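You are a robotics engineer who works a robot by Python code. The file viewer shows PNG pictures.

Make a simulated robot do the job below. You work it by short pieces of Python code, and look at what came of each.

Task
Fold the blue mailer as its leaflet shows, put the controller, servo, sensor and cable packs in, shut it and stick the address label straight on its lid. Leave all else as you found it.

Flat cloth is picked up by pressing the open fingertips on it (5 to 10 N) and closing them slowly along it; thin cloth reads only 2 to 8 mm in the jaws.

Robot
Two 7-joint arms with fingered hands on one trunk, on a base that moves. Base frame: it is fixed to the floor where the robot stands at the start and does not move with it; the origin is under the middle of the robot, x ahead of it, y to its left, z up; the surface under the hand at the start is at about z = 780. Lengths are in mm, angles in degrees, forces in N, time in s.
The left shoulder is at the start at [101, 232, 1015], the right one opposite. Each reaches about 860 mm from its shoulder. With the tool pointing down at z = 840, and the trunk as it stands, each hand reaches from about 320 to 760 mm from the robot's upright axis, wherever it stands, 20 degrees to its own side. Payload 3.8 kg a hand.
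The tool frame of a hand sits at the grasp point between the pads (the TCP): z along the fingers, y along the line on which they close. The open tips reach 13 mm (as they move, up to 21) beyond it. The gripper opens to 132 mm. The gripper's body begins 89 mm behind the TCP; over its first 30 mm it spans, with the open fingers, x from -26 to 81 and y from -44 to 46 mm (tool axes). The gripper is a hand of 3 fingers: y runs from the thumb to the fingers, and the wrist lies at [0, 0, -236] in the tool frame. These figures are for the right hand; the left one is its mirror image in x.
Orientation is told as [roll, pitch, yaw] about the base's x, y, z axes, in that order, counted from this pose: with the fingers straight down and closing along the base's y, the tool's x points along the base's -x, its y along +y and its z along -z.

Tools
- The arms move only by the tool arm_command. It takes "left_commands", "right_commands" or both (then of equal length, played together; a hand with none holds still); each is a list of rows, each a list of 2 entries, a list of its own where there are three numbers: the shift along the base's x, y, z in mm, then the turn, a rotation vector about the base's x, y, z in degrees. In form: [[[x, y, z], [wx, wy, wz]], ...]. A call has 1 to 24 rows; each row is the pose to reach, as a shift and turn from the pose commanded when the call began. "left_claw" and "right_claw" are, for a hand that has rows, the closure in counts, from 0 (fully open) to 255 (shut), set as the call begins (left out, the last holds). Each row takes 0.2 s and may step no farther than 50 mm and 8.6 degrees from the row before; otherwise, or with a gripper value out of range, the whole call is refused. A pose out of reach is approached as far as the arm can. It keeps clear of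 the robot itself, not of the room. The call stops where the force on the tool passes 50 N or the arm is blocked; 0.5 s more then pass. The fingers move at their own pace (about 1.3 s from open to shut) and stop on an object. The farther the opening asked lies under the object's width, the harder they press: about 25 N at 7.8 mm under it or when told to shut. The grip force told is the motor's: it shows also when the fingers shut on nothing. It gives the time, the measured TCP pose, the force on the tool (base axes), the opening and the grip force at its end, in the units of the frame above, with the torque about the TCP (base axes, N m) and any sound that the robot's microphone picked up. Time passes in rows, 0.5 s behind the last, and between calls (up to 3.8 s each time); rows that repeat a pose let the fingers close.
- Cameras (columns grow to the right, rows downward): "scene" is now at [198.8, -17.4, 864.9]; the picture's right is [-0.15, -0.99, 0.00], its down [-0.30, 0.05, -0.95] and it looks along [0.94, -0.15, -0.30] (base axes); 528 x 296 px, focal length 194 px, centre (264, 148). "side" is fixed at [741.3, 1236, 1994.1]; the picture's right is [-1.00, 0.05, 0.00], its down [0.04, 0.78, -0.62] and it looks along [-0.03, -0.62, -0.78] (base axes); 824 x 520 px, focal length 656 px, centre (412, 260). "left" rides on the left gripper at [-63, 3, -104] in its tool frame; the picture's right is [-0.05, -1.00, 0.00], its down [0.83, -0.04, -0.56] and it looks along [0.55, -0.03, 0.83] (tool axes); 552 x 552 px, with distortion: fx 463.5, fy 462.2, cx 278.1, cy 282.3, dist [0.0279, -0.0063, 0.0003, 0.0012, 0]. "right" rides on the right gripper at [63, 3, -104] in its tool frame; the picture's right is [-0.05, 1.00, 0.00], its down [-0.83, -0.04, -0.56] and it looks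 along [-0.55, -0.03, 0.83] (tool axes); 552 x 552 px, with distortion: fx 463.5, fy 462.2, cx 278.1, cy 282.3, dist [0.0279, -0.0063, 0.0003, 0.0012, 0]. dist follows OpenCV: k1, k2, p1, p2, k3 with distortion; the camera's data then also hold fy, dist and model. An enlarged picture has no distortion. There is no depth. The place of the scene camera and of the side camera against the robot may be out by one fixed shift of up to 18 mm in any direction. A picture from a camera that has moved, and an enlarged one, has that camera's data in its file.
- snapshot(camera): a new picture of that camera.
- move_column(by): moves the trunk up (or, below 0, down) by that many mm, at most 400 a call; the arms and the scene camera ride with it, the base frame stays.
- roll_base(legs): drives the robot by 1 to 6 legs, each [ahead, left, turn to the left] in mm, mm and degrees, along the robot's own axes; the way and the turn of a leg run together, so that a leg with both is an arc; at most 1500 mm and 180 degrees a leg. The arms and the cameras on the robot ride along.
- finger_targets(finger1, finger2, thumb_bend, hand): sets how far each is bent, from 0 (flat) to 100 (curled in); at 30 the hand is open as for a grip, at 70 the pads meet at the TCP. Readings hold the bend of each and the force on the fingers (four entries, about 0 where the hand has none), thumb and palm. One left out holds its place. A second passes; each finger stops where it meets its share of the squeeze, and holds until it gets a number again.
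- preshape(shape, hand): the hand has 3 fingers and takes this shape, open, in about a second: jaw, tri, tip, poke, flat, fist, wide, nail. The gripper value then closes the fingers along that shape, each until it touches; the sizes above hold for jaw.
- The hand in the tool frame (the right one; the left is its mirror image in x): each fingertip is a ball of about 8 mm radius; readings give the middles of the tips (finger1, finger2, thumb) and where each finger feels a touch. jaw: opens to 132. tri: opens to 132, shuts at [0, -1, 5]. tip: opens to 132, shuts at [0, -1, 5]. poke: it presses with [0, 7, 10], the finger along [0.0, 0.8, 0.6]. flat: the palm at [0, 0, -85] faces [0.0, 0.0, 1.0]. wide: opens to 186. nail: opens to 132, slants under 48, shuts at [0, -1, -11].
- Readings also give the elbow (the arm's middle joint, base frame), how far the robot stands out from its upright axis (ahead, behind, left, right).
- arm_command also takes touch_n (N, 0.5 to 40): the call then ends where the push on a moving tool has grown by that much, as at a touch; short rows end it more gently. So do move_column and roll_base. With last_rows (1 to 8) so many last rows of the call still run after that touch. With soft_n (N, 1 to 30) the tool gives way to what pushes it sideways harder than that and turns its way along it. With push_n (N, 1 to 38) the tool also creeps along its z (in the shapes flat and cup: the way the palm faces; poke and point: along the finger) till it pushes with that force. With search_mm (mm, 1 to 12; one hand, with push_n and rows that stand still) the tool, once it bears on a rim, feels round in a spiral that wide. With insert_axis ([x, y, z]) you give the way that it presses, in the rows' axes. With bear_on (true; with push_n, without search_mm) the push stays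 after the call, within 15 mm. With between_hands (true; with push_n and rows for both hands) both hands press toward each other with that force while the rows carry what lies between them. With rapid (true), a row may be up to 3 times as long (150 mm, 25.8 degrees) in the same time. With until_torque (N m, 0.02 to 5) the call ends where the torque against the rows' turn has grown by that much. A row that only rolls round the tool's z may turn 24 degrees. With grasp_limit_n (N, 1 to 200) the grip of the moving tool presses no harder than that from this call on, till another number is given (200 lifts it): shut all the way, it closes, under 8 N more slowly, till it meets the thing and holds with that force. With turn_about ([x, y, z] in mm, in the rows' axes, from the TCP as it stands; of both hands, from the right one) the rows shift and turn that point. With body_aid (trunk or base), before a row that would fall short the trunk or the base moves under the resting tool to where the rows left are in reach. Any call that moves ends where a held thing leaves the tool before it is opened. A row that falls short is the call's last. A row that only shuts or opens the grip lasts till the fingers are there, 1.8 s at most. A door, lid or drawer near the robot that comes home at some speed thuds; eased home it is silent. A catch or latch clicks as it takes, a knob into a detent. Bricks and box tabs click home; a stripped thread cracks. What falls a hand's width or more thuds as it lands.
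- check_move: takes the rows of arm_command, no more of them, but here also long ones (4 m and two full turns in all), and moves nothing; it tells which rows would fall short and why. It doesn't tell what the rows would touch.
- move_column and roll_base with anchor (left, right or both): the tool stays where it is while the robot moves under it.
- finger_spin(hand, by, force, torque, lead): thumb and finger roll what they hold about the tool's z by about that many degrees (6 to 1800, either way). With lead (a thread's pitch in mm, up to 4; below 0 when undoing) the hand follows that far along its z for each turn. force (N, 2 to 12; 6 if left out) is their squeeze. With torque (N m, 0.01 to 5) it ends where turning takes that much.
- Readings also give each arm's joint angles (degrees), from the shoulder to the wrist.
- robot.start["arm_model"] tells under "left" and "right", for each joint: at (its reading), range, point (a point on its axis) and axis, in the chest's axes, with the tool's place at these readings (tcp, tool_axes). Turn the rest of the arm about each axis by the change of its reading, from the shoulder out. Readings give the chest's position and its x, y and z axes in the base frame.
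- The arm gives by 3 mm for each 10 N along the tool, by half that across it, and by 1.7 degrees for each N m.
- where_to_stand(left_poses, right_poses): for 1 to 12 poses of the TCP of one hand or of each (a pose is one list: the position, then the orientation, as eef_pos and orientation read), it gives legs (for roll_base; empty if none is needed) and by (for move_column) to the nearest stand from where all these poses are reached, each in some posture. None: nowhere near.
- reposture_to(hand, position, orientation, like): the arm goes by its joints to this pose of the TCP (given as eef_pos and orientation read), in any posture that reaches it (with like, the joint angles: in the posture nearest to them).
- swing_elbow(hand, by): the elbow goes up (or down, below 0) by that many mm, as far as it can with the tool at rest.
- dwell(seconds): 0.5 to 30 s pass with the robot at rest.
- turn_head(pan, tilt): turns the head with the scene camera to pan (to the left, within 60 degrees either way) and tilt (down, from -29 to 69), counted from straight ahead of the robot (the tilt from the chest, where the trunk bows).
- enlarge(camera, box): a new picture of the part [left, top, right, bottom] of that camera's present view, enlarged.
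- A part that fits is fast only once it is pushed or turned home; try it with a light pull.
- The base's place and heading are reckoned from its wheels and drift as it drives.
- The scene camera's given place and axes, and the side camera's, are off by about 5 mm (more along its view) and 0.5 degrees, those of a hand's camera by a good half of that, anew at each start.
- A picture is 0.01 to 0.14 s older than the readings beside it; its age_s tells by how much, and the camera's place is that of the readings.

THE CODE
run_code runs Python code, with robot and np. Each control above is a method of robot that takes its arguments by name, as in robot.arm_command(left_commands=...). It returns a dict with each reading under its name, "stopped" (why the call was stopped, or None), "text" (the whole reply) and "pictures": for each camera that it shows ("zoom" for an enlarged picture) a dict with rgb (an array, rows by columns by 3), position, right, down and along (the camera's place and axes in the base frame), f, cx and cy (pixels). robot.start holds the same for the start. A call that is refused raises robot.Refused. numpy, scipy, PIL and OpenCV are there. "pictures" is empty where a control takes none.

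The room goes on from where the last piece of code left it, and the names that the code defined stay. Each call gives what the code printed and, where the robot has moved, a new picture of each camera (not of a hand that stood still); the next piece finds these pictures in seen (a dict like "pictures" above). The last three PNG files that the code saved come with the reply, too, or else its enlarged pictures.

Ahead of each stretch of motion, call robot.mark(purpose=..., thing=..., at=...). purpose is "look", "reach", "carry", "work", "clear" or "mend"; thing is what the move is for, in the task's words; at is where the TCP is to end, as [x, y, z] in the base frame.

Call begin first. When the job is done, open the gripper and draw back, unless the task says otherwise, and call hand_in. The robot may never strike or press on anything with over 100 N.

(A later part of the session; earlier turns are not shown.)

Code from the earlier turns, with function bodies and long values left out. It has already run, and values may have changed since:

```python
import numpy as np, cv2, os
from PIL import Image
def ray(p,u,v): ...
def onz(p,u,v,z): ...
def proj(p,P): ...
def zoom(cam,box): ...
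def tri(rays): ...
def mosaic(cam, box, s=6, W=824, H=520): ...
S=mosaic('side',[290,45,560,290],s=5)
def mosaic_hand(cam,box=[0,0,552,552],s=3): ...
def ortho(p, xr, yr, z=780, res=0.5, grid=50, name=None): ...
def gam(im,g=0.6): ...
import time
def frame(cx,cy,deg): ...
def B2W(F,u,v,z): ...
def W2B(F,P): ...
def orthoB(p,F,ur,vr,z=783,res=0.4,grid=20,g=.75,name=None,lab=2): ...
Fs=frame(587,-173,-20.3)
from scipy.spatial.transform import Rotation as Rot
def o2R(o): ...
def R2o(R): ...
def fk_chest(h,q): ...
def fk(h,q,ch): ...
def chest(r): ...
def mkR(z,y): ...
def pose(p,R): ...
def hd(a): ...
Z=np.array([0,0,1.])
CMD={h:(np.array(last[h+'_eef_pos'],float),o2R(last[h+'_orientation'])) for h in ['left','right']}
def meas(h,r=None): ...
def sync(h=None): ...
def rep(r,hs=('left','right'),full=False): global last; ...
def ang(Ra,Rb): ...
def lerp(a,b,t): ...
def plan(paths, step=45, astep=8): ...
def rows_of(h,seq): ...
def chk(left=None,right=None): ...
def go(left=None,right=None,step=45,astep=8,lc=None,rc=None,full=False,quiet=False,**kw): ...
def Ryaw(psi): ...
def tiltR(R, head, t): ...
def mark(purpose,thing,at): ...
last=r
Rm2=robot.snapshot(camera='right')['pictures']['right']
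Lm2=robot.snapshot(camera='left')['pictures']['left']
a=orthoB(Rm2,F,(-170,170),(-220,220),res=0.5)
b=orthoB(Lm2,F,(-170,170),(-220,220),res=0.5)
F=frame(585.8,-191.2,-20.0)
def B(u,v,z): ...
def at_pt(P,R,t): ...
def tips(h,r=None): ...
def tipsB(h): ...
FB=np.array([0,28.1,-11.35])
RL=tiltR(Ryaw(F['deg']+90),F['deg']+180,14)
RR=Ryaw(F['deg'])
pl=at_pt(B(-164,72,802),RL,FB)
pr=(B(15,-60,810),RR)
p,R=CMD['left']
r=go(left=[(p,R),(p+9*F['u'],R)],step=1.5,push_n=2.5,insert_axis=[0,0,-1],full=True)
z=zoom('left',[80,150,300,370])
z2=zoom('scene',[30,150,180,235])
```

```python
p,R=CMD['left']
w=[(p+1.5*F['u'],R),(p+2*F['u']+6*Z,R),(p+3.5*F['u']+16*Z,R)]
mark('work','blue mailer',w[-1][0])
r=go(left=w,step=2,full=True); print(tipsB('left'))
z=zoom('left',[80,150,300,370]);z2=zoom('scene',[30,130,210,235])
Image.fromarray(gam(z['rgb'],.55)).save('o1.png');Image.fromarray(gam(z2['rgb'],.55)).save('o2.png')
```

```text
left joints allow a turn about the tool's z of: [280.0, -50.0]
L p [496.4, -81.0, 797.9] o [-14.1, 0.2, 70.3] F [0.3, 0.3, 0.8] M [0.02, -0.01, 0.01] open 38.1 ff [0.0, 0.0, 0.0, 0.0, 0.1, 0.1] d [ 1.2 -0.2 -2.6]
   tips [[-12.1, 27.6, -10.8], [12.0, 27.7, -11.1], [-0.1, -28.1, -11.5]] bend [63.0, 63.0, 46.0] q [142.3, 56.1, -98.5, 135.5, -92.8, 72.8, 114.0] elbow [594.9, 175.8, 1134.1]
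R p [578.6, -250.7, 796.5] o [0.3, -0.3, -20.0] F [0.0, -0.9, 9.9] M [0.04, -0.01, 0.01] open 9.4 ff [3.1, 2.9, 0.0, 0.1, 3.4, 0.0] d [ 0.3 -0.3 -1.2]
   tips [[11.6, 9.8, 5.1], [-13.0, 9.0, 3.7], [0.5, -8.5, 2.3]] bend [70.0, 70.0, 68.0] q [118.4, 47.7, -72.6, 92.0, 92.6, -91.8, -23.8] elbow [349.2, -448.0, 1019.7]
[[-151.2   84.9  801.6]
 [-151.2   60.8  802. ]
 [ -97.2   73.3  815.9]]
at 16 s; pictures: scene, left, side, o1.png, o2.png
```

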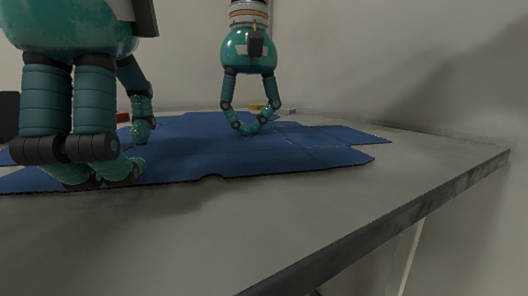

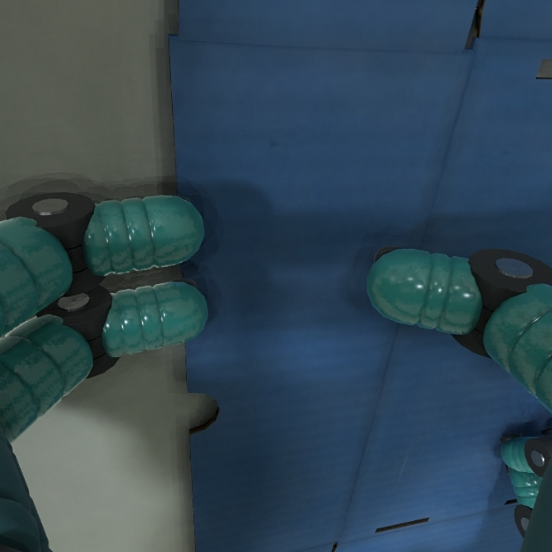

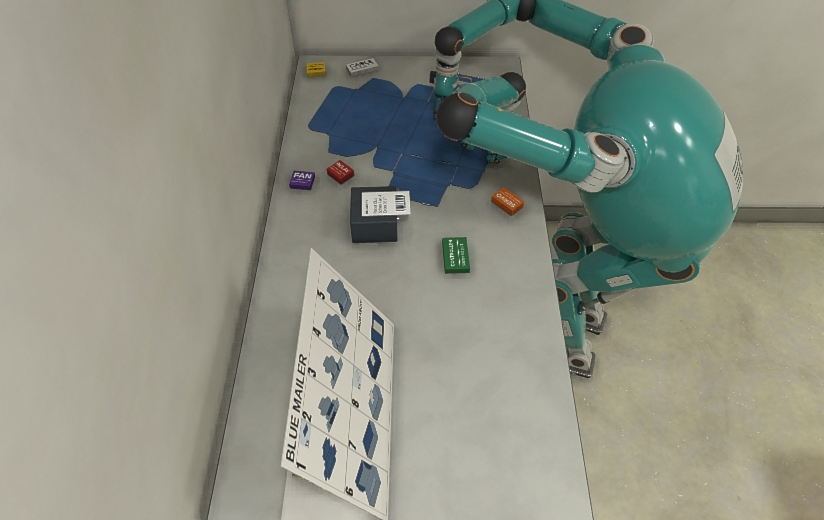

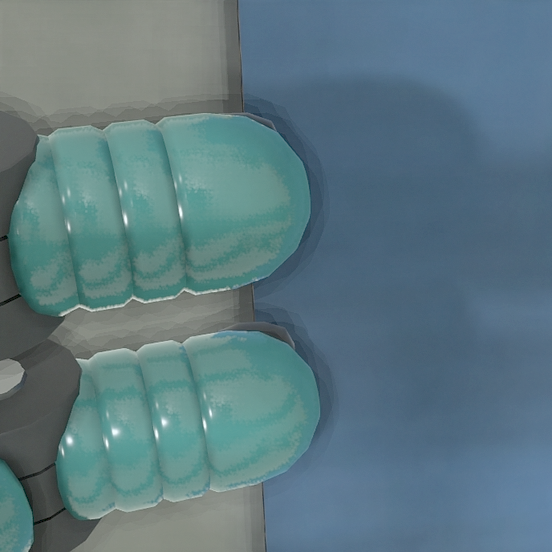

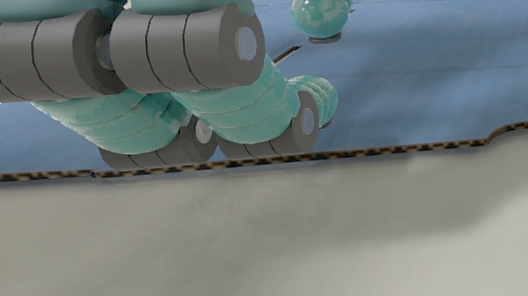

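```python
ZT=779.5  # table
TH=3.0
def rotax(P,p0,ax,deg): return p0+Rot.from_rotvec(np.array(ax,float)*np.radians(deg)).apply(np.array(P,float)-p0)
def model(A):
    # panels' mid-plane outlines in box frame; A: dict of fold angles
    g=lambda k:A.get(k,0.)
    zc=ZT+TH/2
    def P(l): return np.array([[a,b,zc] for a,b in l],float)
    def H(u,v): return np.array([u,v,zc])
    out={}
    out['base']=P([(-76,120),(76,120),(76,-120),(-76,-120)])
    fr=lambda X:rotax(X,H(-76,0),[0,1,0],g('front'))
    bk=lambda X:rotax(X,H(76,0),[0,-1,0],g('back'))
    ld=lambda X:bk(rotax(X,H(150,0),[0,-1,0],g('lid')))
    out['front']=fr(P([(-76,117),(-151,117),(-151,11),(-141,0),(-151,-11),(-151,-117),(-76,-117)]))
    out['back']=bk(P([(76,117),(150,117),(150,-117),(76,-117)]))
    out['lid']=ld(P([(150,109),(298,109),(298,-109),(150,-109)]))
    out['tuck']=ld(rotax(P([(298,104),(345,104),(360,97),(366,82),(366,-82),(360,-97),(345,-104),(298,-104)]),H(298,0),[0,-1,0],g('tuck')))
    for s,n in((1,'L'),(-1,'R')):
        S_=lambda l:P([(a,s*b) for a,b in l]); ax=[s,0,0]
        out['fe'+n]=fr(rotax(S_([(-80,117),(-80,184),(-84,188),(-133,188),(-146,164),(-149,117)]),H(0,117*s),ax,g('fe'+n)))
        out['be'+n]=bk(rotax(S_([(79,117),(79,184),(83,188),(132,188),(145,164),(148,117)]),H(0,117*s),ax,g('be'+n)))
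        out['w'+n]=ld(rotax(S_([(152,109),(155,125),(165,140),(185,157),(215,174),(268,174),(291,109)]),H(0,109*s),ax,g('w'+n)))
        so=lambda X:rotax(X,H(0,120*s),ax,g('s'+n))
        out['s'+n]=so(S_([(-78,120),(-78,195),(78,195),(78,120)]))
        X=S_([(-73,201),(-70.5,273),(70.5,273),(73,201)])
        out['i'+n]=so(rotax(rotax(X,H(0,201*s),ax,g('i'+n)/2),H(0,195*s),ax,g('i'+n)/2))
        out['slotf'+n]=S_([(-56,111.5),(-56,115.5),(-24.5,115.5),(-24.5,111.5)])+[0,0,TH/2]
        out['slotb'+n]=S_([(56,111.5),(56,115.5),(24.5,115.5),(24.5,111.5)])+[0,0,TH/2]
    return out
def toW(X,Fr=None):
    Fr=Fr or F; X=np.atleast_2d(X); return Fr['c']+X[:,:1]*Fr['u']+X[:,1:2]*Fr['v']+X[:,2:3]*Z
def overlay(p,A,Fr=None,g=.6,scale=1,col=(255,255,0),only=None,im=None):
    if im is None:
        im=np.ascontiguousarray(gam(p['rgb'],g))
        if scale!=1: im=cv2.resize(im,None,fx=scale,fy=scale,interpolation=cv2.INTER_CUBIC)
    for k,X in model(A).items():
        if only and k not in only: continue
        W=toW(X,Fr)
        for a,b in zip(W,np.roll(W,-1,0)):
            Q=a+(b-a)*np.linspace(0,1,12)[:,None]; c=(Q-p['position'])
            d=c@p['along']; ok=(d>20)&(np.hypot(c@p['right'],c@p['down'])<(1.3 if 'dist' in p else 4)*d)
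            if ok.sum()<2: continue
            uv=proj(p,Q[ok])*scale-0.5
            cv2.polylines(im,[(uv*16).astype(np.int32)],False,col,1,cv2.LINE_AA,4)
    return im
def sv(im,n): Image.fromarray(im).save(n)
C=mosaic('scene',[0,100,400,215],s=4)
sv(overlay(C,{}),'o1.png')
sv(gam(C['rgb'],.6),'o2.png')
```

```text
at 16 s; pictures: o1.png, o2.png
```

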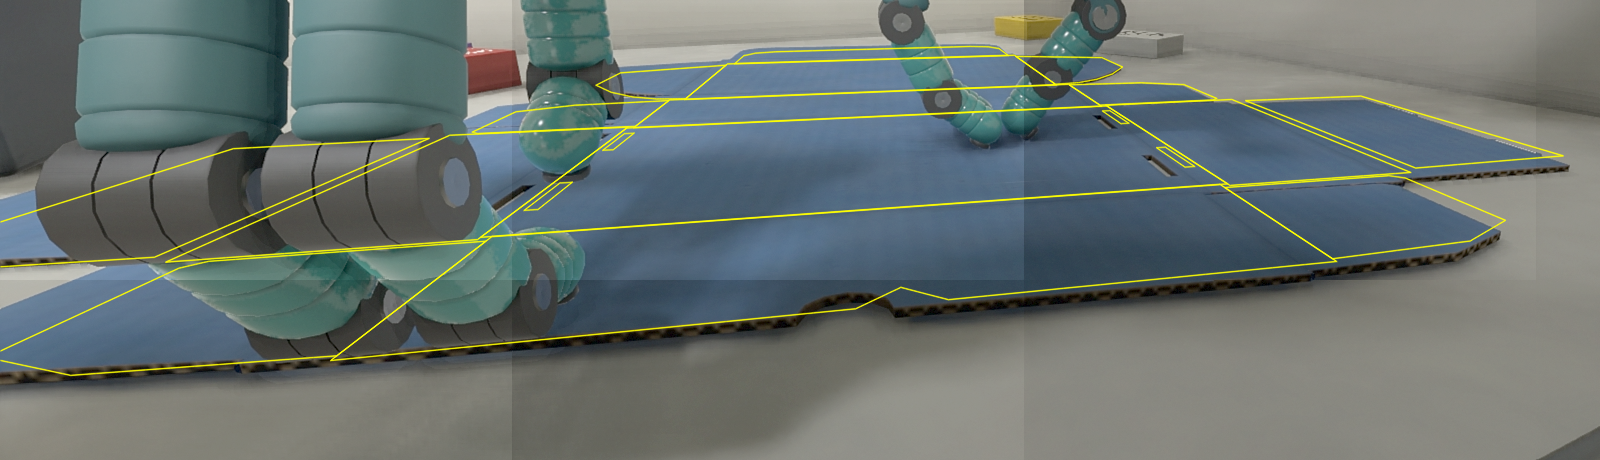

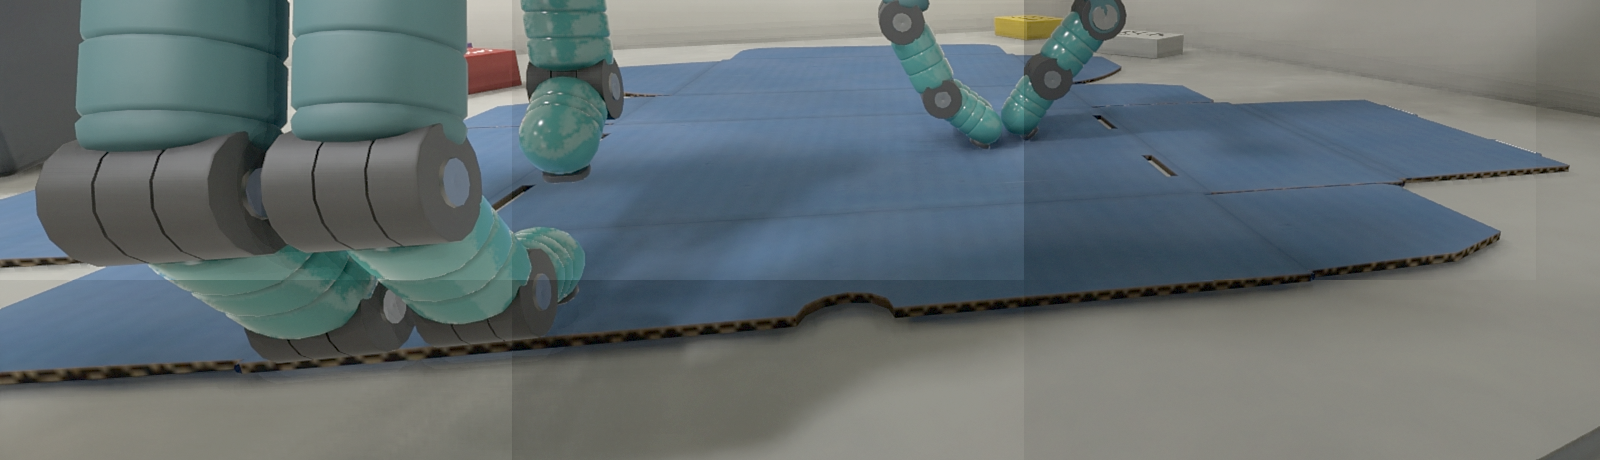

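```python
from scipy.optimize import least_squares
def corr(p,c):
    # c: shift (base axes) and small turn (camera axes, deg)
    q=dict(p); M=np.column_stack([p['right'],p['down'],p['along']])@Rot.from_rotvec(np.radians(c[3:])).as_matrix()
    q['position']=np.array(p['position'],float)+c[:3]; q['right'],q['down'],q['along']=M.T; return q
def calib(obs,sp=12,sr=0.6,c0=np.zeros(6)):
    # obs: list of (pic, world points, pixels, sigma)
    def res(c): return np.concatenate([((proj(corr(p,c),W)-np.array(uv))/s).ravel() for p,W,uv,s in obs]+[(c-c0)[:3]/sp,(c-c0)[3:]/sr])
    o=least_squares(res,c0); 
    for p,W,uv,s in obs: print('res',(proj(corr(p,o.x),W)-np.array(uv)).round(1).tolist())
    print('c',o.x.round(2)); return o.x
zt=782.5
pts=[((-70.5,-273,zt),(1568,163)),((70.5,-273,zt),(1366,100)),((-78,-195,zt),(1404,183)),((-56,-115.5,zt),(1178,175)),((-24.5,-111.5,zt),(1143,156)),((24.5,-115.5,zt),(1118,127)),((56,-111.5,zt),(1094,115)),((132,-188,zt),(1186,85)),((-24.5,111.5,zt),(533,185))]
W=toW(np.array([a for a,b in pts])); uv=[b for a,b in pts]
W=np.vstack([W,tips('left')[2],tips('right')[2]]); uv+=[(559,135),(1020,119)]
CS=calib([(C,W,uv,2.0)])
sv(overlay(corr(C,CS),{}),'o1.png')
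Cc=corr(C,CS)
for (u_,v_),px in [((-151,117),(238,364)),((-151,-117),(1313,272)),((-133,-188),(1500,231)),((-151,-11),(893,308))]:
    o,d=ray(Cc,*px); ob=W2B(F,o); db=np.array([d@F['u'],d@F['v'],d[2]]); print(ob+db*(u_-ob[0])/db[0])
```

```text
res [[1.3, 2.1], [-2.7, -0.2], [2.0, -1.8], [1.1, 1.2], [-0.5, -0.5], [0.1, 2.0], [-1.1, 0.7], [-4.0, 1.1], [3.4, 0.9], [-1.5, 0.3], [-0.5, -5.8]]
c [  1.97 -17.63   0.56  -0.08  -1.14  -0.67]
[-151.          116.61325393  783.97231106]
[-151.         -116.11727219  784.03223157]
[-133.         -187.36564435  783.62317619]
[-151.          -10.16907868  783.99090303]
at 16 s; pictures: o1.png
```

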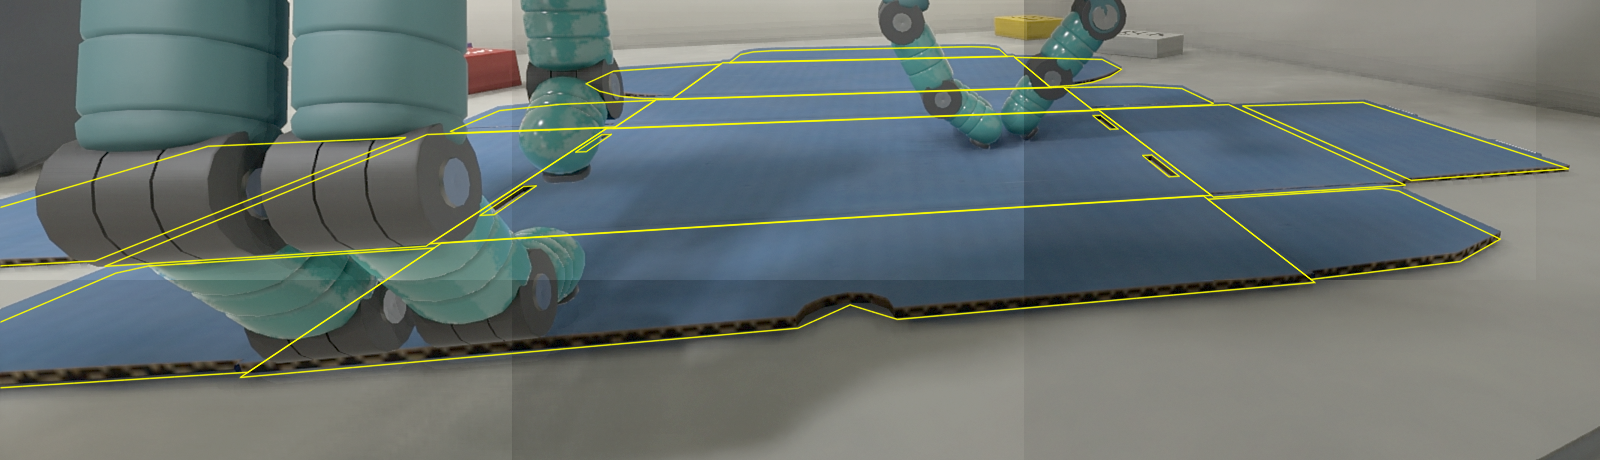

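```python
def toolcam(p,h):
    P,R=meas(h); q=dict(p)
    q['position']=R.T@(p['position']-P)
    for k in('right','down','along'): q[k]=R.T@np.array(p[k])
    return q
def onx(p,u,v,x):
    o,d=ray(p,u,v); return o+d*(x-o[0])/d[0]
Lp=robot.snapshot(camera='left')['pictures']['left']; Lt=toolcam(Lp,'left')
print(Lt['position'],proj(Lt,last['left_fingertips']))
print('f1 ball',onx(Lt,169,232,-12),'DIP',onx(Lt,50,207,-21.5),'f2 ball',onx(Lt,177,312,12),'DIP',onx(Lt,73,302,2.5))
print('thumb',onx(Lt,402,284,0),'DIP',onx(Lt,515,268,-9.5))
z=zoom('left',[130,180,222,272]);z2=zoom('left',[355,230,447,322]);sv(gam(np.hstack([z['rgb'],z2['rgb']]),.45),'o1.png')
z=zoom('scene',[100,145,188,195]);z2=zoom('scene',[210,100,298,150]);sv(cv2.resize(gam(np.vstack([z['rgb'],z2['rgb']]),.5),None,fx=2,fy=2,interpolation=cv2.INTER_CUBIC),'o2.png')
```

```text
[ -63.81195545    3.94910479 -104.74105648] [[163.43333059 236.88904381]
 [170.70767787 320.11693977]
 [395.53280202 292.22574589]]
f1 ball [-12.          26.86370023  -8.11661224] DIP [-21.5         48.2252225  -17.62910666] f2 ball [12.         26.72556708 -7.59541548] DIP [  2.5         48.21341105 -17.62889024]
thumb [-7.10542736e-15 -3.05925540e+01 -7.53675111e+00] DIP [ -9.5        -53.59181566 -13.11061468]
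at 16 s; pictures: o1.png, o2.png
```

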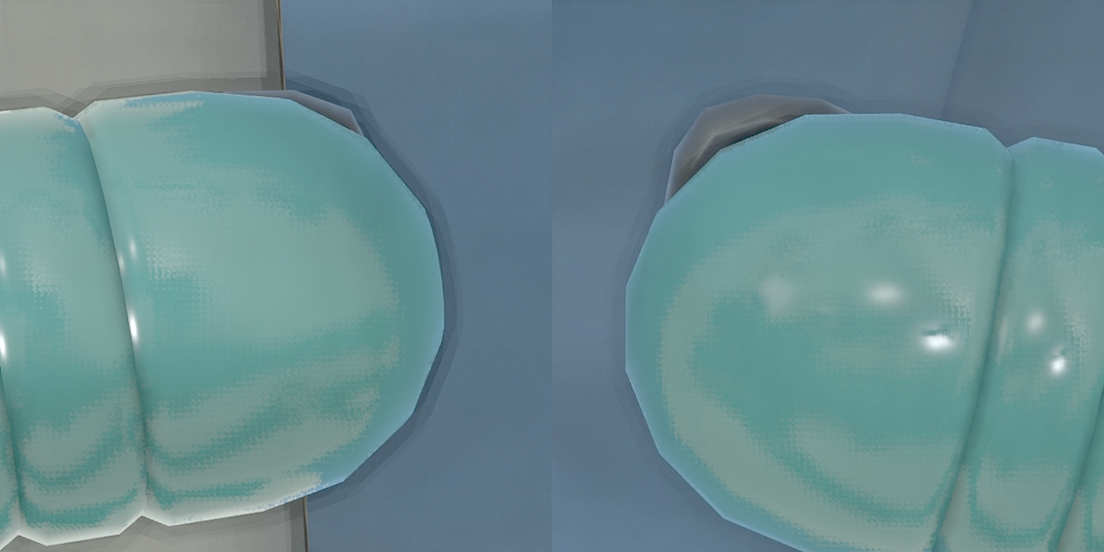

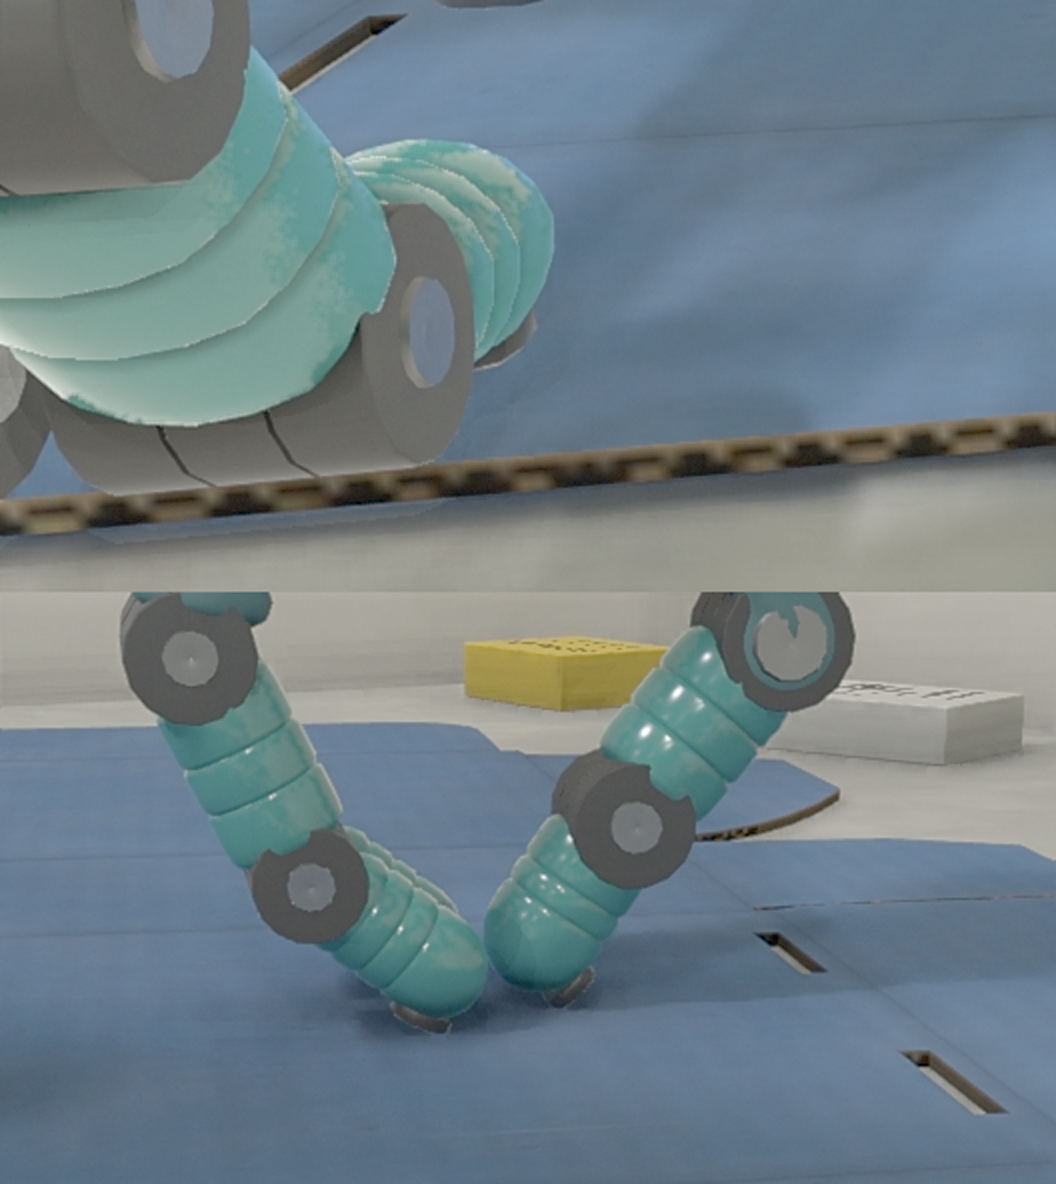

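```python
# side camera: correction from the start picture (slots and corners read off the rectified view)
pp=[((55.5,113.5),(459,812)),((-56,113.5),(459,1092)),((55.5,-113.5),(1022,812)),((-56,-113.5),(1022,1092)),((298,109),(469,204)),((298,-109),(1010,204)),((268,-174),(1172,280)),((70.5,-273),(1420,778)),((-70.5,273),(58,1128))]
uv=proj(S,np.array([B2W(Fs,380-r*.4,300-c*.4,783) for _,(c,r) in pp])); W=toW(np.array([[a,b,782.5] for (a,b),_ in pp]))
CSide=calib([(S,W,uv,2.0)],sp=4,c0=np.array([2,-17.6,.5,0,0,0]))
# hand cameras: shift so the fingertip balls fall where the readings put them
def handcal(h,px):
    p=robot.snapshot(camera=h)['pictures'][h]; t=toolcam(p,h)
    return calib([(t,np.array(last[h+'_fingertips']),px,1.5)],sp=3,sr=.3)
CH={'left':handcal('left',[(169,232),(177,312),(402,284)])}
def cam(name,p):
    if name=='scene': return corr(p,CS)
    if name=='side': return corr(p,CSide)
    c=CH.get(name,np.zeros(6)).copy(); c[:3]=meas(name)[1]@c[:3]; return corr(p,c)
def snap(name): return cam(name,robot.snapshot(camera=name)['pictures'][name])
def zm(name,box): return cam(name,zoom(name,box))
def mos(name,box,s=4): return cam(name,mosaic(name,box,s))
sv(overlay(mos('side',[300,60,520,220],6),{}),'o1.png')
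sv(np.hstack([overlay(snap('left'),{'front':1.2},scale=1.6),overlay(snap('right'),{},scale=1.6)]),'o2.png')
```

```text
res [[0.2, 1.1], [-0.6, 1.2], [0.1, -0.1], [-0.9, 0.1], [1.3, 0.1], [1.4, -0.9], [0.6, -0.8], [-2.7, -0.1], [0.9, -0.6]]
c [  0.08 -18.74  -1.94   0.09   0.12  -0.29]
res [[0.8, -2.1], [-0.3, 1.6], [-0.7, 0.9]]
c [ 1.19  1.23 -1.05 -0.11 -0.08  0.16]
at 16 s; pictures: o1.png, o2.png
```

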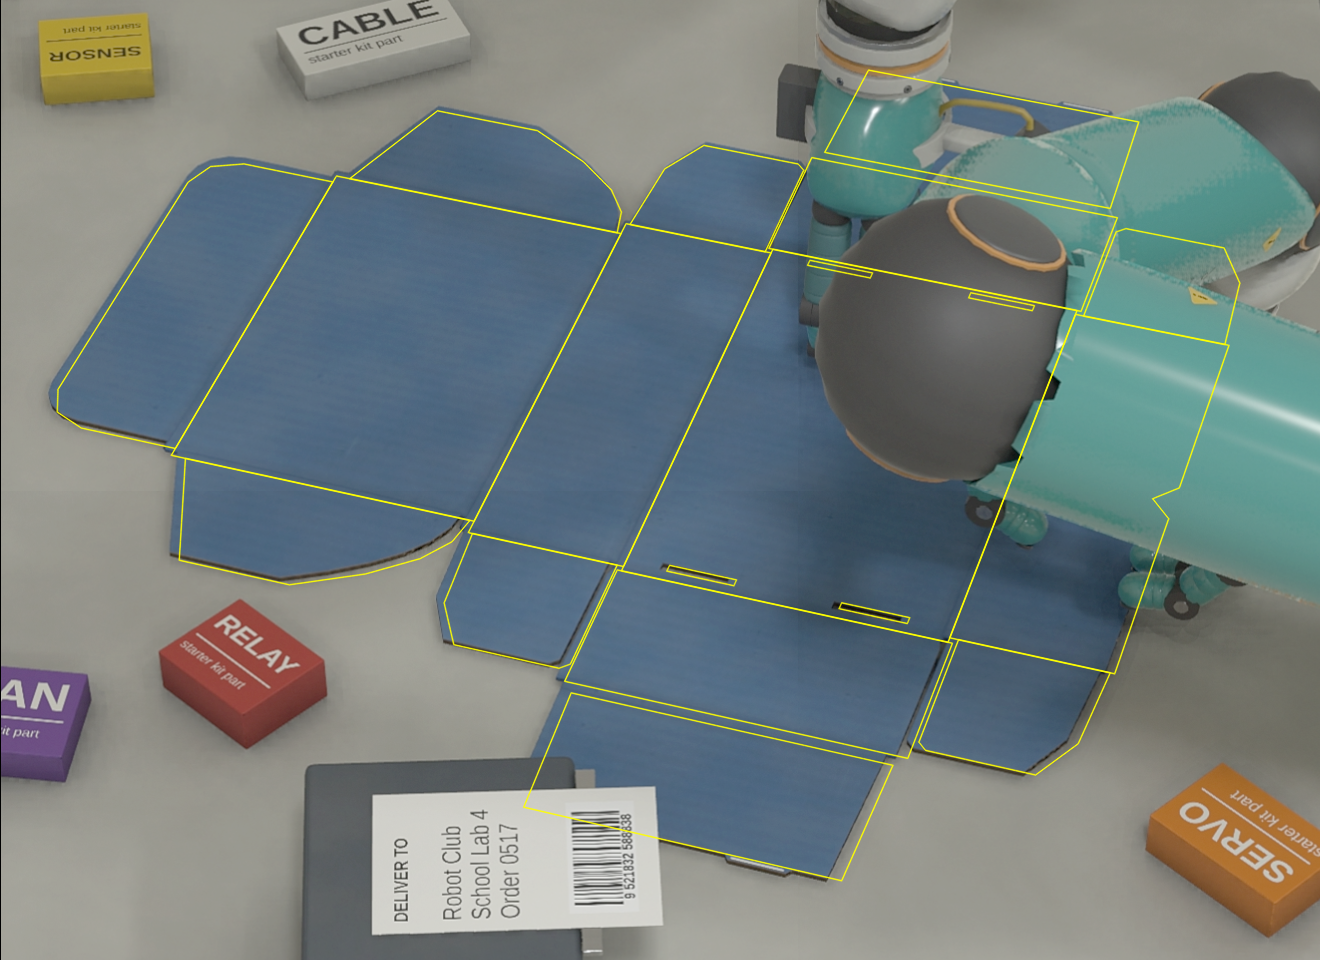

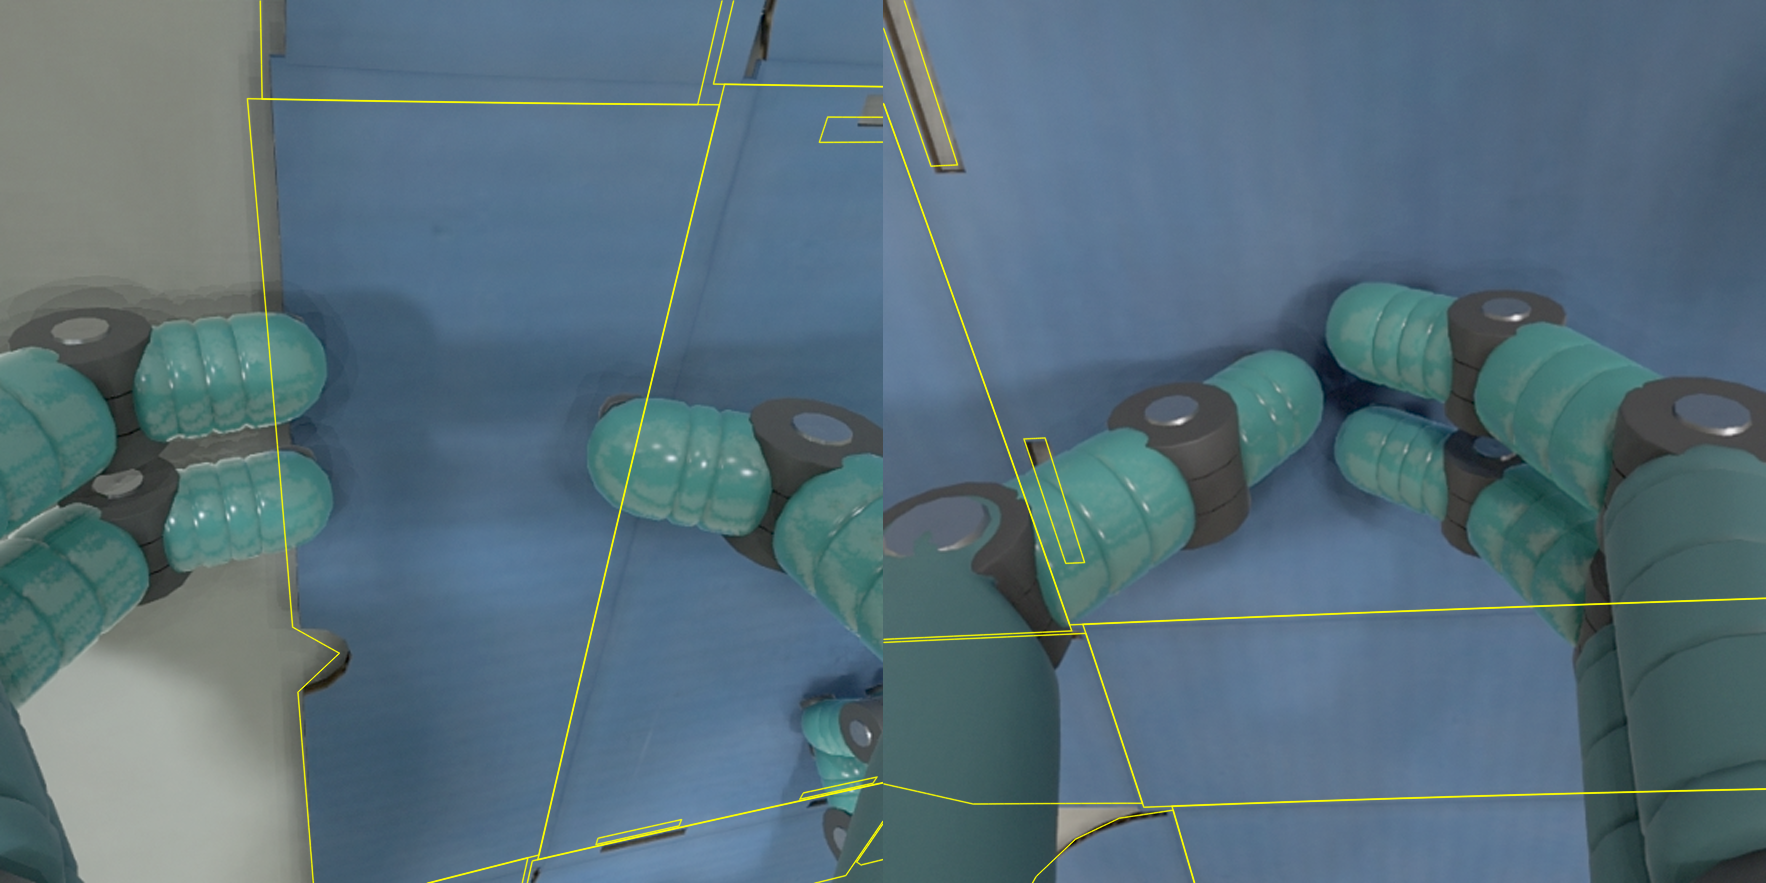

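```python
from scipy.optimize import minimize
def classify(rgb):
    h=cv2.cvtColor(cv2.GaussianBlur(rgb,(3,3),0),cv2.COLOR_RGB2HSV).astype(int)
    blue=(h[...,0]>=100)&(h[...,0]<=120)&(h[...,1]>95)&(h[...,2]>25)
    bg=(h[...,1]<55)&(h[...,2]>75)&(h[...,0]<75)
    return blue.astype(np.float32)-bg.astype(np.float32)
def render(p,A,Fr):
    m=np.zeros(p['rgb'].shape[:2],np.uint8)
    for k,X in model(A).items():
        if k.startswith('slot'): continue
        W=toW(X,Fr); n=np.cross(W[1]-W[0],W[-1]-W[0]); 
        if np.linalg.norm(n)<50: n=np.cross(W[2]-W[0],W[-1]-W[0])
        n=n/np.linalg.norm(n)*TH/2
        if ((W-p['position'])@p['along']).min()<10: continue
        for s in(1,-1): cv2.fillPoly(m,[((proj(p,W+s*n)-.5)*16).astype(np.int32)],255,cv2.LINE_AA,4)
    return m
def fit(pics,A,keys=(),pose=True,Fr=None,rng=6):
    Fr=Fr or F; cl=[classify(p['rgb']) for p in pics]
    def un(x):
        A2=dict(A); i=0; F2=Fr
        if pose: F2=frame(Fr['c'][0]+x[0],Fr['c'][1]+x[1],Fr['deg']+x[2]/3); i=3
        for j,k in enumerate(keys): A2[k]=A.get(k,0)+x[i+j]
        return A2,F2
    def cost(x):
        A2,F2=un(x); return -sum(float(np.vdot(render(p,A2,F2).astype(np.float32),c))/255 for p,c in zip(pics,cl))
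    n=3*pose+len(keys); x=np.zeros(n); best=cost(x); s=float(rng)
    while s>0.2:
        imp=False
        for i in range(n):
            for d in(s,-s):
                y=x.copy(); y[i]+=d; c=cost(y)
                if c<best-0.5: best,x,imp=c,y,True; break
        if not imp: s/=2
    A2,F2=un(x); print('F',F2['c'][:2].round(1),round(F2['deg'],2),{k:round(A2[k],1) for k in keys}); return A2,F2
t0=time.time()
A0,F0=fit([corr(S,CSide)],{},rng=2); print(time.time()-t0)
Sd=mos('side',[300,60,520,220],5)
A1,F1=fit([Sd],{},rng=2); print(time.time()-t0)
```

```text
F [ 586.3 -192. ] -20.0 {}
0.5617897510528564
F [ 588.  -192.2] -20.67 {}
5.155859708786011
at 16 s; pictures: 112_zoom.png, 113_zoom.png, 114_zoom.png
```

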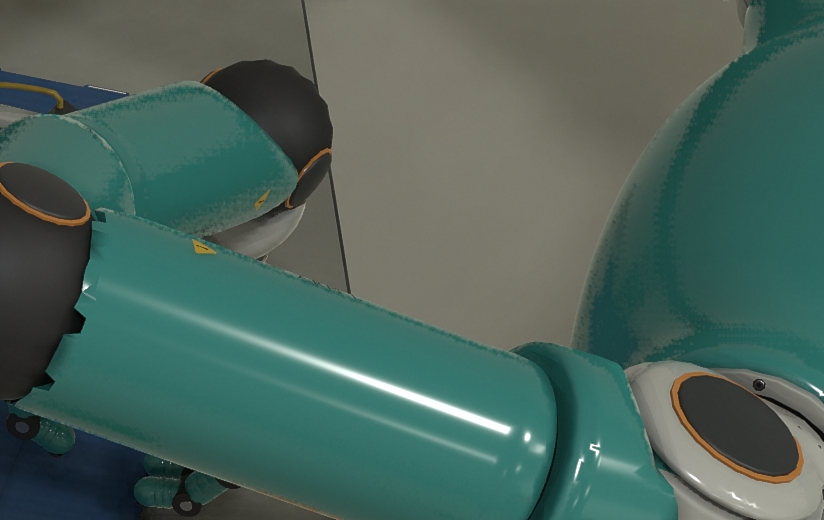

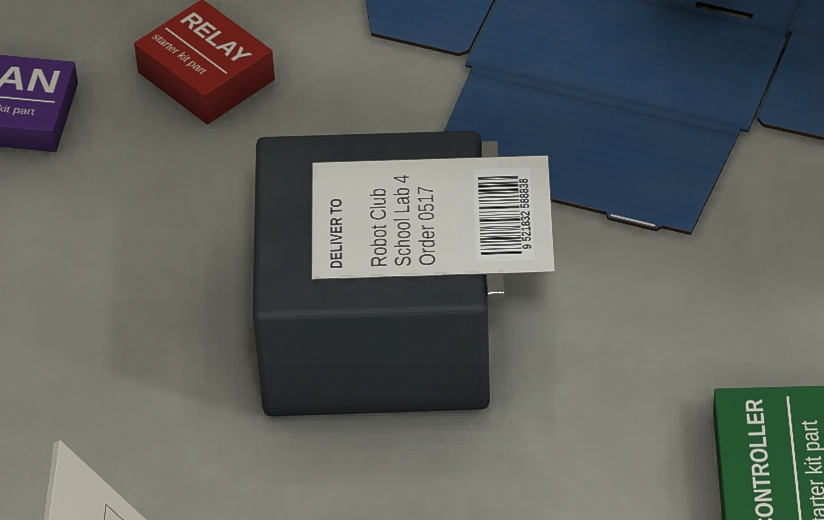

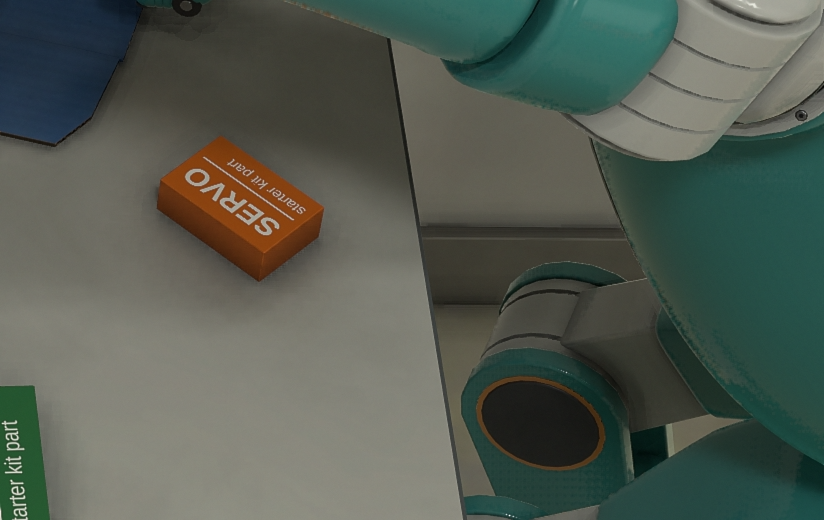

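```python
F=frame(587.5,-191.5,-20.6)
mark('mend','blue mailer',CMD['right'][0])
sync('left')
r=go(right=[CMD['right']]*3,push_n=20,bear_on=True,quiet=True)
RL=tiltR(Ryaw(F['deg']+90),F['deg']+180,3.5)
FB=np.array([0,27.7,-11.2])
w=[at_pt(B(-161,72,800),RL,FB),at_pt(B(-161,72,791),RL,FB)]
mark('mend','blue mailer',w[-1][0])
go(left=w,step=12,quiet=True)
r=go(left=[at_pt(B(-161,72,784),RL,FB)],step=1.5,touch_n=1.5,quiet=True); print(tipsB('left'))
p,R=CMD['left']
r=go(left=[(p-0.5*Z+1*F['u'],R),(p-0.5*Z+9*F['u'],R)],step=1.5,full=True); print(tipsB('left'))
z=zoom('left',[80,150,300,370]);z2=zoom('scene',[60,150,180,220])
sv(gam(z['rgb'],.55),'o1.png');sv(gam(z2['rgb'],.55),'o2.png')
```

```text
right joints allow a turn about the tool's z of: [190.0, -140.0]
R p [578.6, -250.5, 796.4] o [0.4, -0.4, -20.0] F [-1.8, -1.2, 21.3] M [0.01, 0.07, -0.01] open 9.6 ff [6.0, 4.9, 0.0, 0.0, 9.6, 0.0] d [0. 0. 0.]
left joints allow a turn about the tool's z of: [270.0, -70.0]
L p [489.5, -77.4, 781.2] o [-3.4, 0.0, 69.3] F [0.4, -0.7, -0.4] M [0.0, 0.0, -0.02] open 38.1 ff [0.0, 0.0, 0.1, 0.0, 0.0, 0.0] d [ 0.9  0.  -0.3]
STOPPED: stopped in row 4 (left hand): the force on the tool changed by as much as was asked; the commanded pose now lies on the row's line, as far along as the tool got
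left joints allow a turn about the tool's z of: [270.0, -70.0] | stopped in row 4 (left hand): the force on the tool changed by as much as was asked; the commanded pose now lies on the row's line, as far along as the tool got
L p [489.2, -77.3, 779.5] o [-3.5, 0.0, 69.3] F [-0.4, -0.4, 0.5] M [-0.04, 0.02, 0.02] open 38.1 ff [0.1, 0.0, 0.0, 0.1, 0.1, 0.0] d [0. 0. 0.]
[[-160.4   84.5  788.6]
 [-160.5   60.4  788.9]
 [-104.8   72.4  792.7]]
left joints allow a turn about the tool's z of: [270.0, -70.0]
L p [496.6, -81.3, 779.0] o [-3.3, 0.1, 69.4] F [-3.8, 1.7, 2.6] M [0.0, 0.02, 0.02] open 40.5 ff [2.3, 2.2, 0.1, 0.0, 0.0, 0.1] d [-1.  -0.8  0. ]
   tips [[-12.6, 29.3, -11.4], [12.1, 29.2, -11.1], [-0.1, -28.1, -11.5]] bend [61.0, 61.0, 46.0] q [137.3, 56.9, -97.5, 128.2, -83.8, 70.8, 101.7] elbow [609.1, 180.1, 1112.9]
R p [578.6, -250.4, 796.3] o [0.4, -0.6, -20.0] F [-1.3, -0.4, 19.1] M [-0.01, 0.05, -0.04] open 9.7 ff [5.8, 4.6, 0.1, 0.1, 9.0, 0.0] d [ 0.   0.1 -0.1]
   tips [[12.2, 8.5, 3.0], [-13.0, 9.0, 3.7], [-0.1, -9.7, 2.1]] bend [70.0, 70.0, 68.0] q [118.3, 47.7, -72.5, 92.0, 92.4, -91.7, -23.8] elbow [348.5, -445.7, 1020.2]
[[-153.8   83.8  788.7]
 [-153.7   59.1  788.4]
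 [ -96.5   71.3  792.1]]
at 21 s; pictures: scene, left, side, o1.png, o2.png
```

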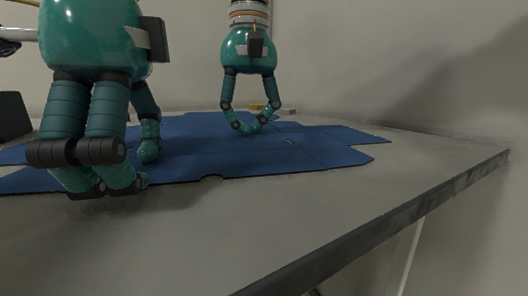

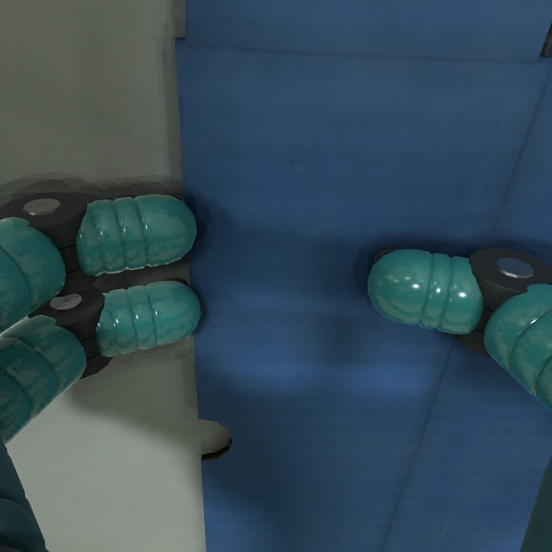

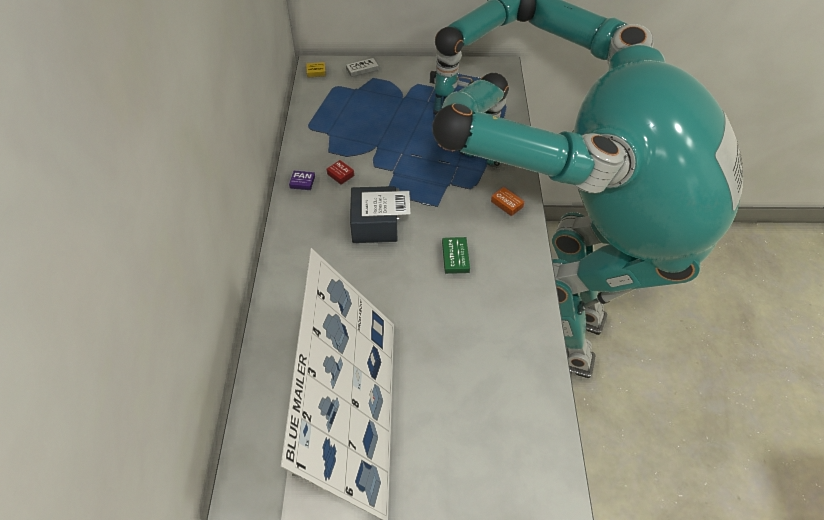

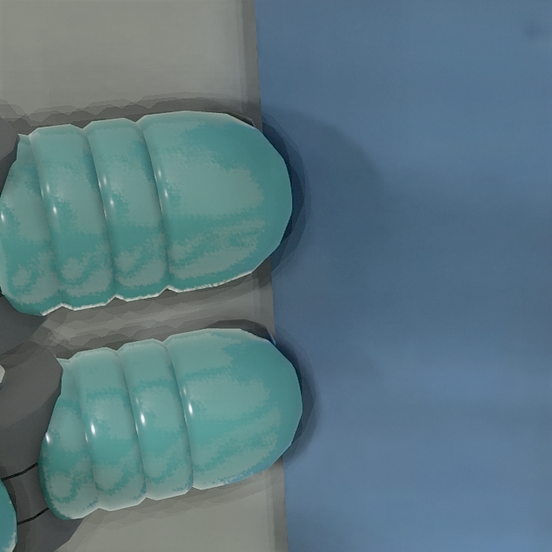

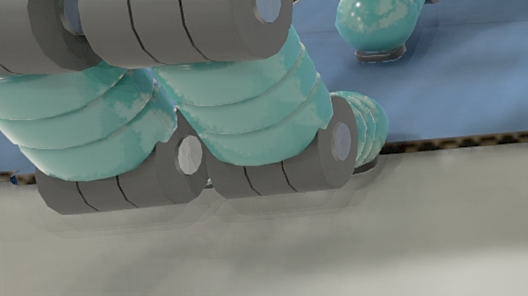

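```python
p0,R=CMD['left']
def arcF(th,r=71.3,r0=72.3): 
    t=np.radians(th); return (p0+F['u']*(r0-r*np.cos(t))+Z*(r*np.sin(t)),R)
w=[arcF(t) for t in (1,2.5,4,6,9,12)]
mark('work','blue mailer',w[-1][0])
r=go(left=w,step=4,full=True); print(tipsB('left'))
z=zoom('left',[80,150,300,370]);z2=zoom('scene',[60,130,240,220])
sv(gam(z['rgb'],.55),'o1.png');sv(gam(z2['rgb'],.55),'o2.png')
```

```text
left joints allow a turn about the tool's z of: [270.0, -70.0]
L p [498.7, -82.1, 793.5] o [-3.4, -0.1, 69.4] F [0.0, -0.3, -0.4] M [0.03, 0.0, 0.05] open 37.1 ff [0.1, 0.0, 0.0, 0.0, 0.1, 0.0] d [-1.3 -0.7 -0.3]
   tips [[-11.9, 27.3, -10.5], [12.2, 26.8, -10.7], [-0.1, -28.1, -11.5]] bend [63.0, 63.0, 45.0] q [138.4, 57.6, -96.3, 127.4, -81.8, 72.1, 100.3] elbow [602.7, 180.3, 1116.0]
R p [579.5, -249.7, 794.9] o [0.4, -0.7, -20.0] F [0.0, 0.0, 19.9] M [-0.02, 0.1, -0.02] open 9.8 ff [6.0, 4.6, 0.1, 0.0, 9.3, 0.1] d [ 0.9  0.8 -1.5]
   tips [[12.2, 8.5, 3.0], [-13.0, 9.0, 3.7], [-0.1, -9.7, 2.1]] bend [70.0, 70.0, 68.0] q [118.3, 47.7, -72.5, 91.9, 92.4, -91.7, -23.8] elbow [348.5, -445.7, 1020.2]
[[-149.5   83.   802.4]
 [-149.    58.9  802.6]
 [ -94.2   71.2  806.6]]
at 23 s; pictures: scene, left, side, o1.png, o2.png
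```

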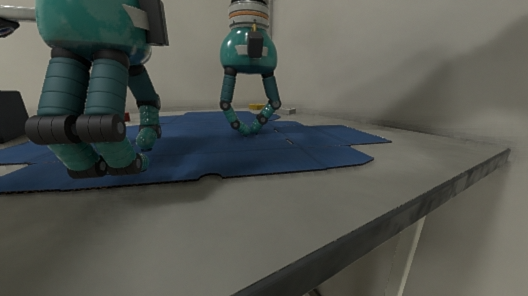

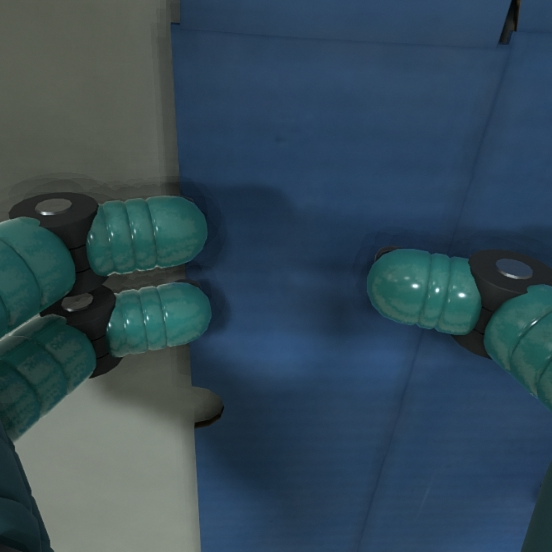

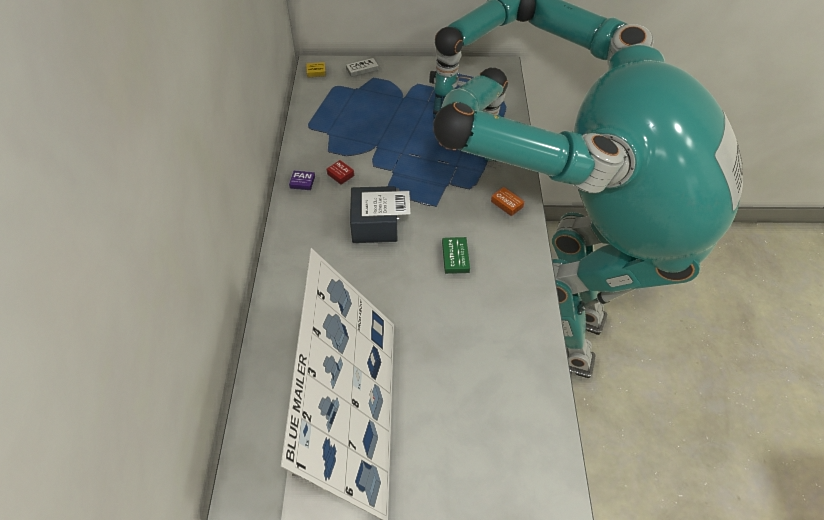

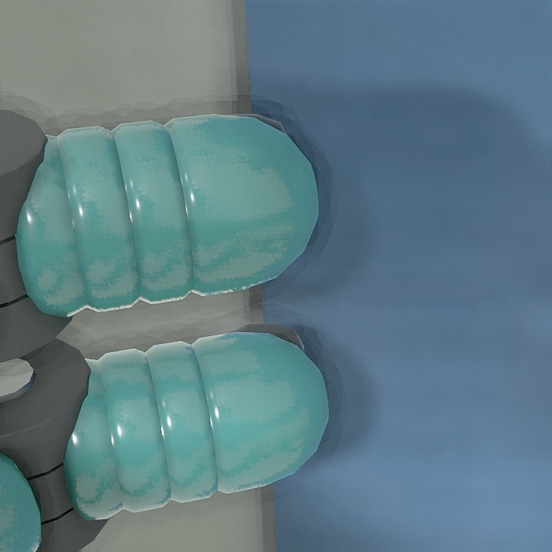

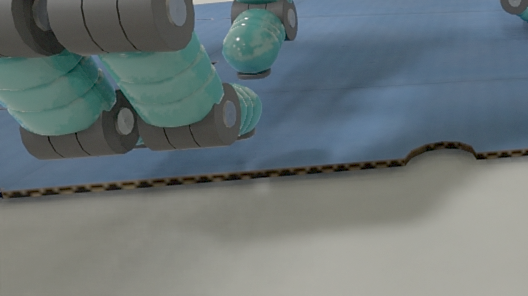

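```python
Sd=mos('side',[300,60,520,220],4)
A1,F1=fit([Sd],{},rng=2)
Cm=mos('scene',[0,100,400,215],4)
A2,F2=fit([Cm],{'front':1},keys=['front'],Fr=F1,rng=2)
sv(overlay(Cm,A2,F2),'o1.png')
z=zoom('scene',[300,130,400,186]);z2=zoom('scene',[0,160,100,216]);sv(cv2.resize(gam(np.vstack([z['rgb'],z2['rgb']]),.55),None,fx=2,fy=2,interpolation=cv2.INTER_CUBIC),'o2.png')
```

```text
F [ 589.2 -191.8] -21.18 {}
F [ 588.8 -191.2] -20.68 {'front': np.float64(0.5)}
at 23 s; pictures: o1.png, o2.png
```

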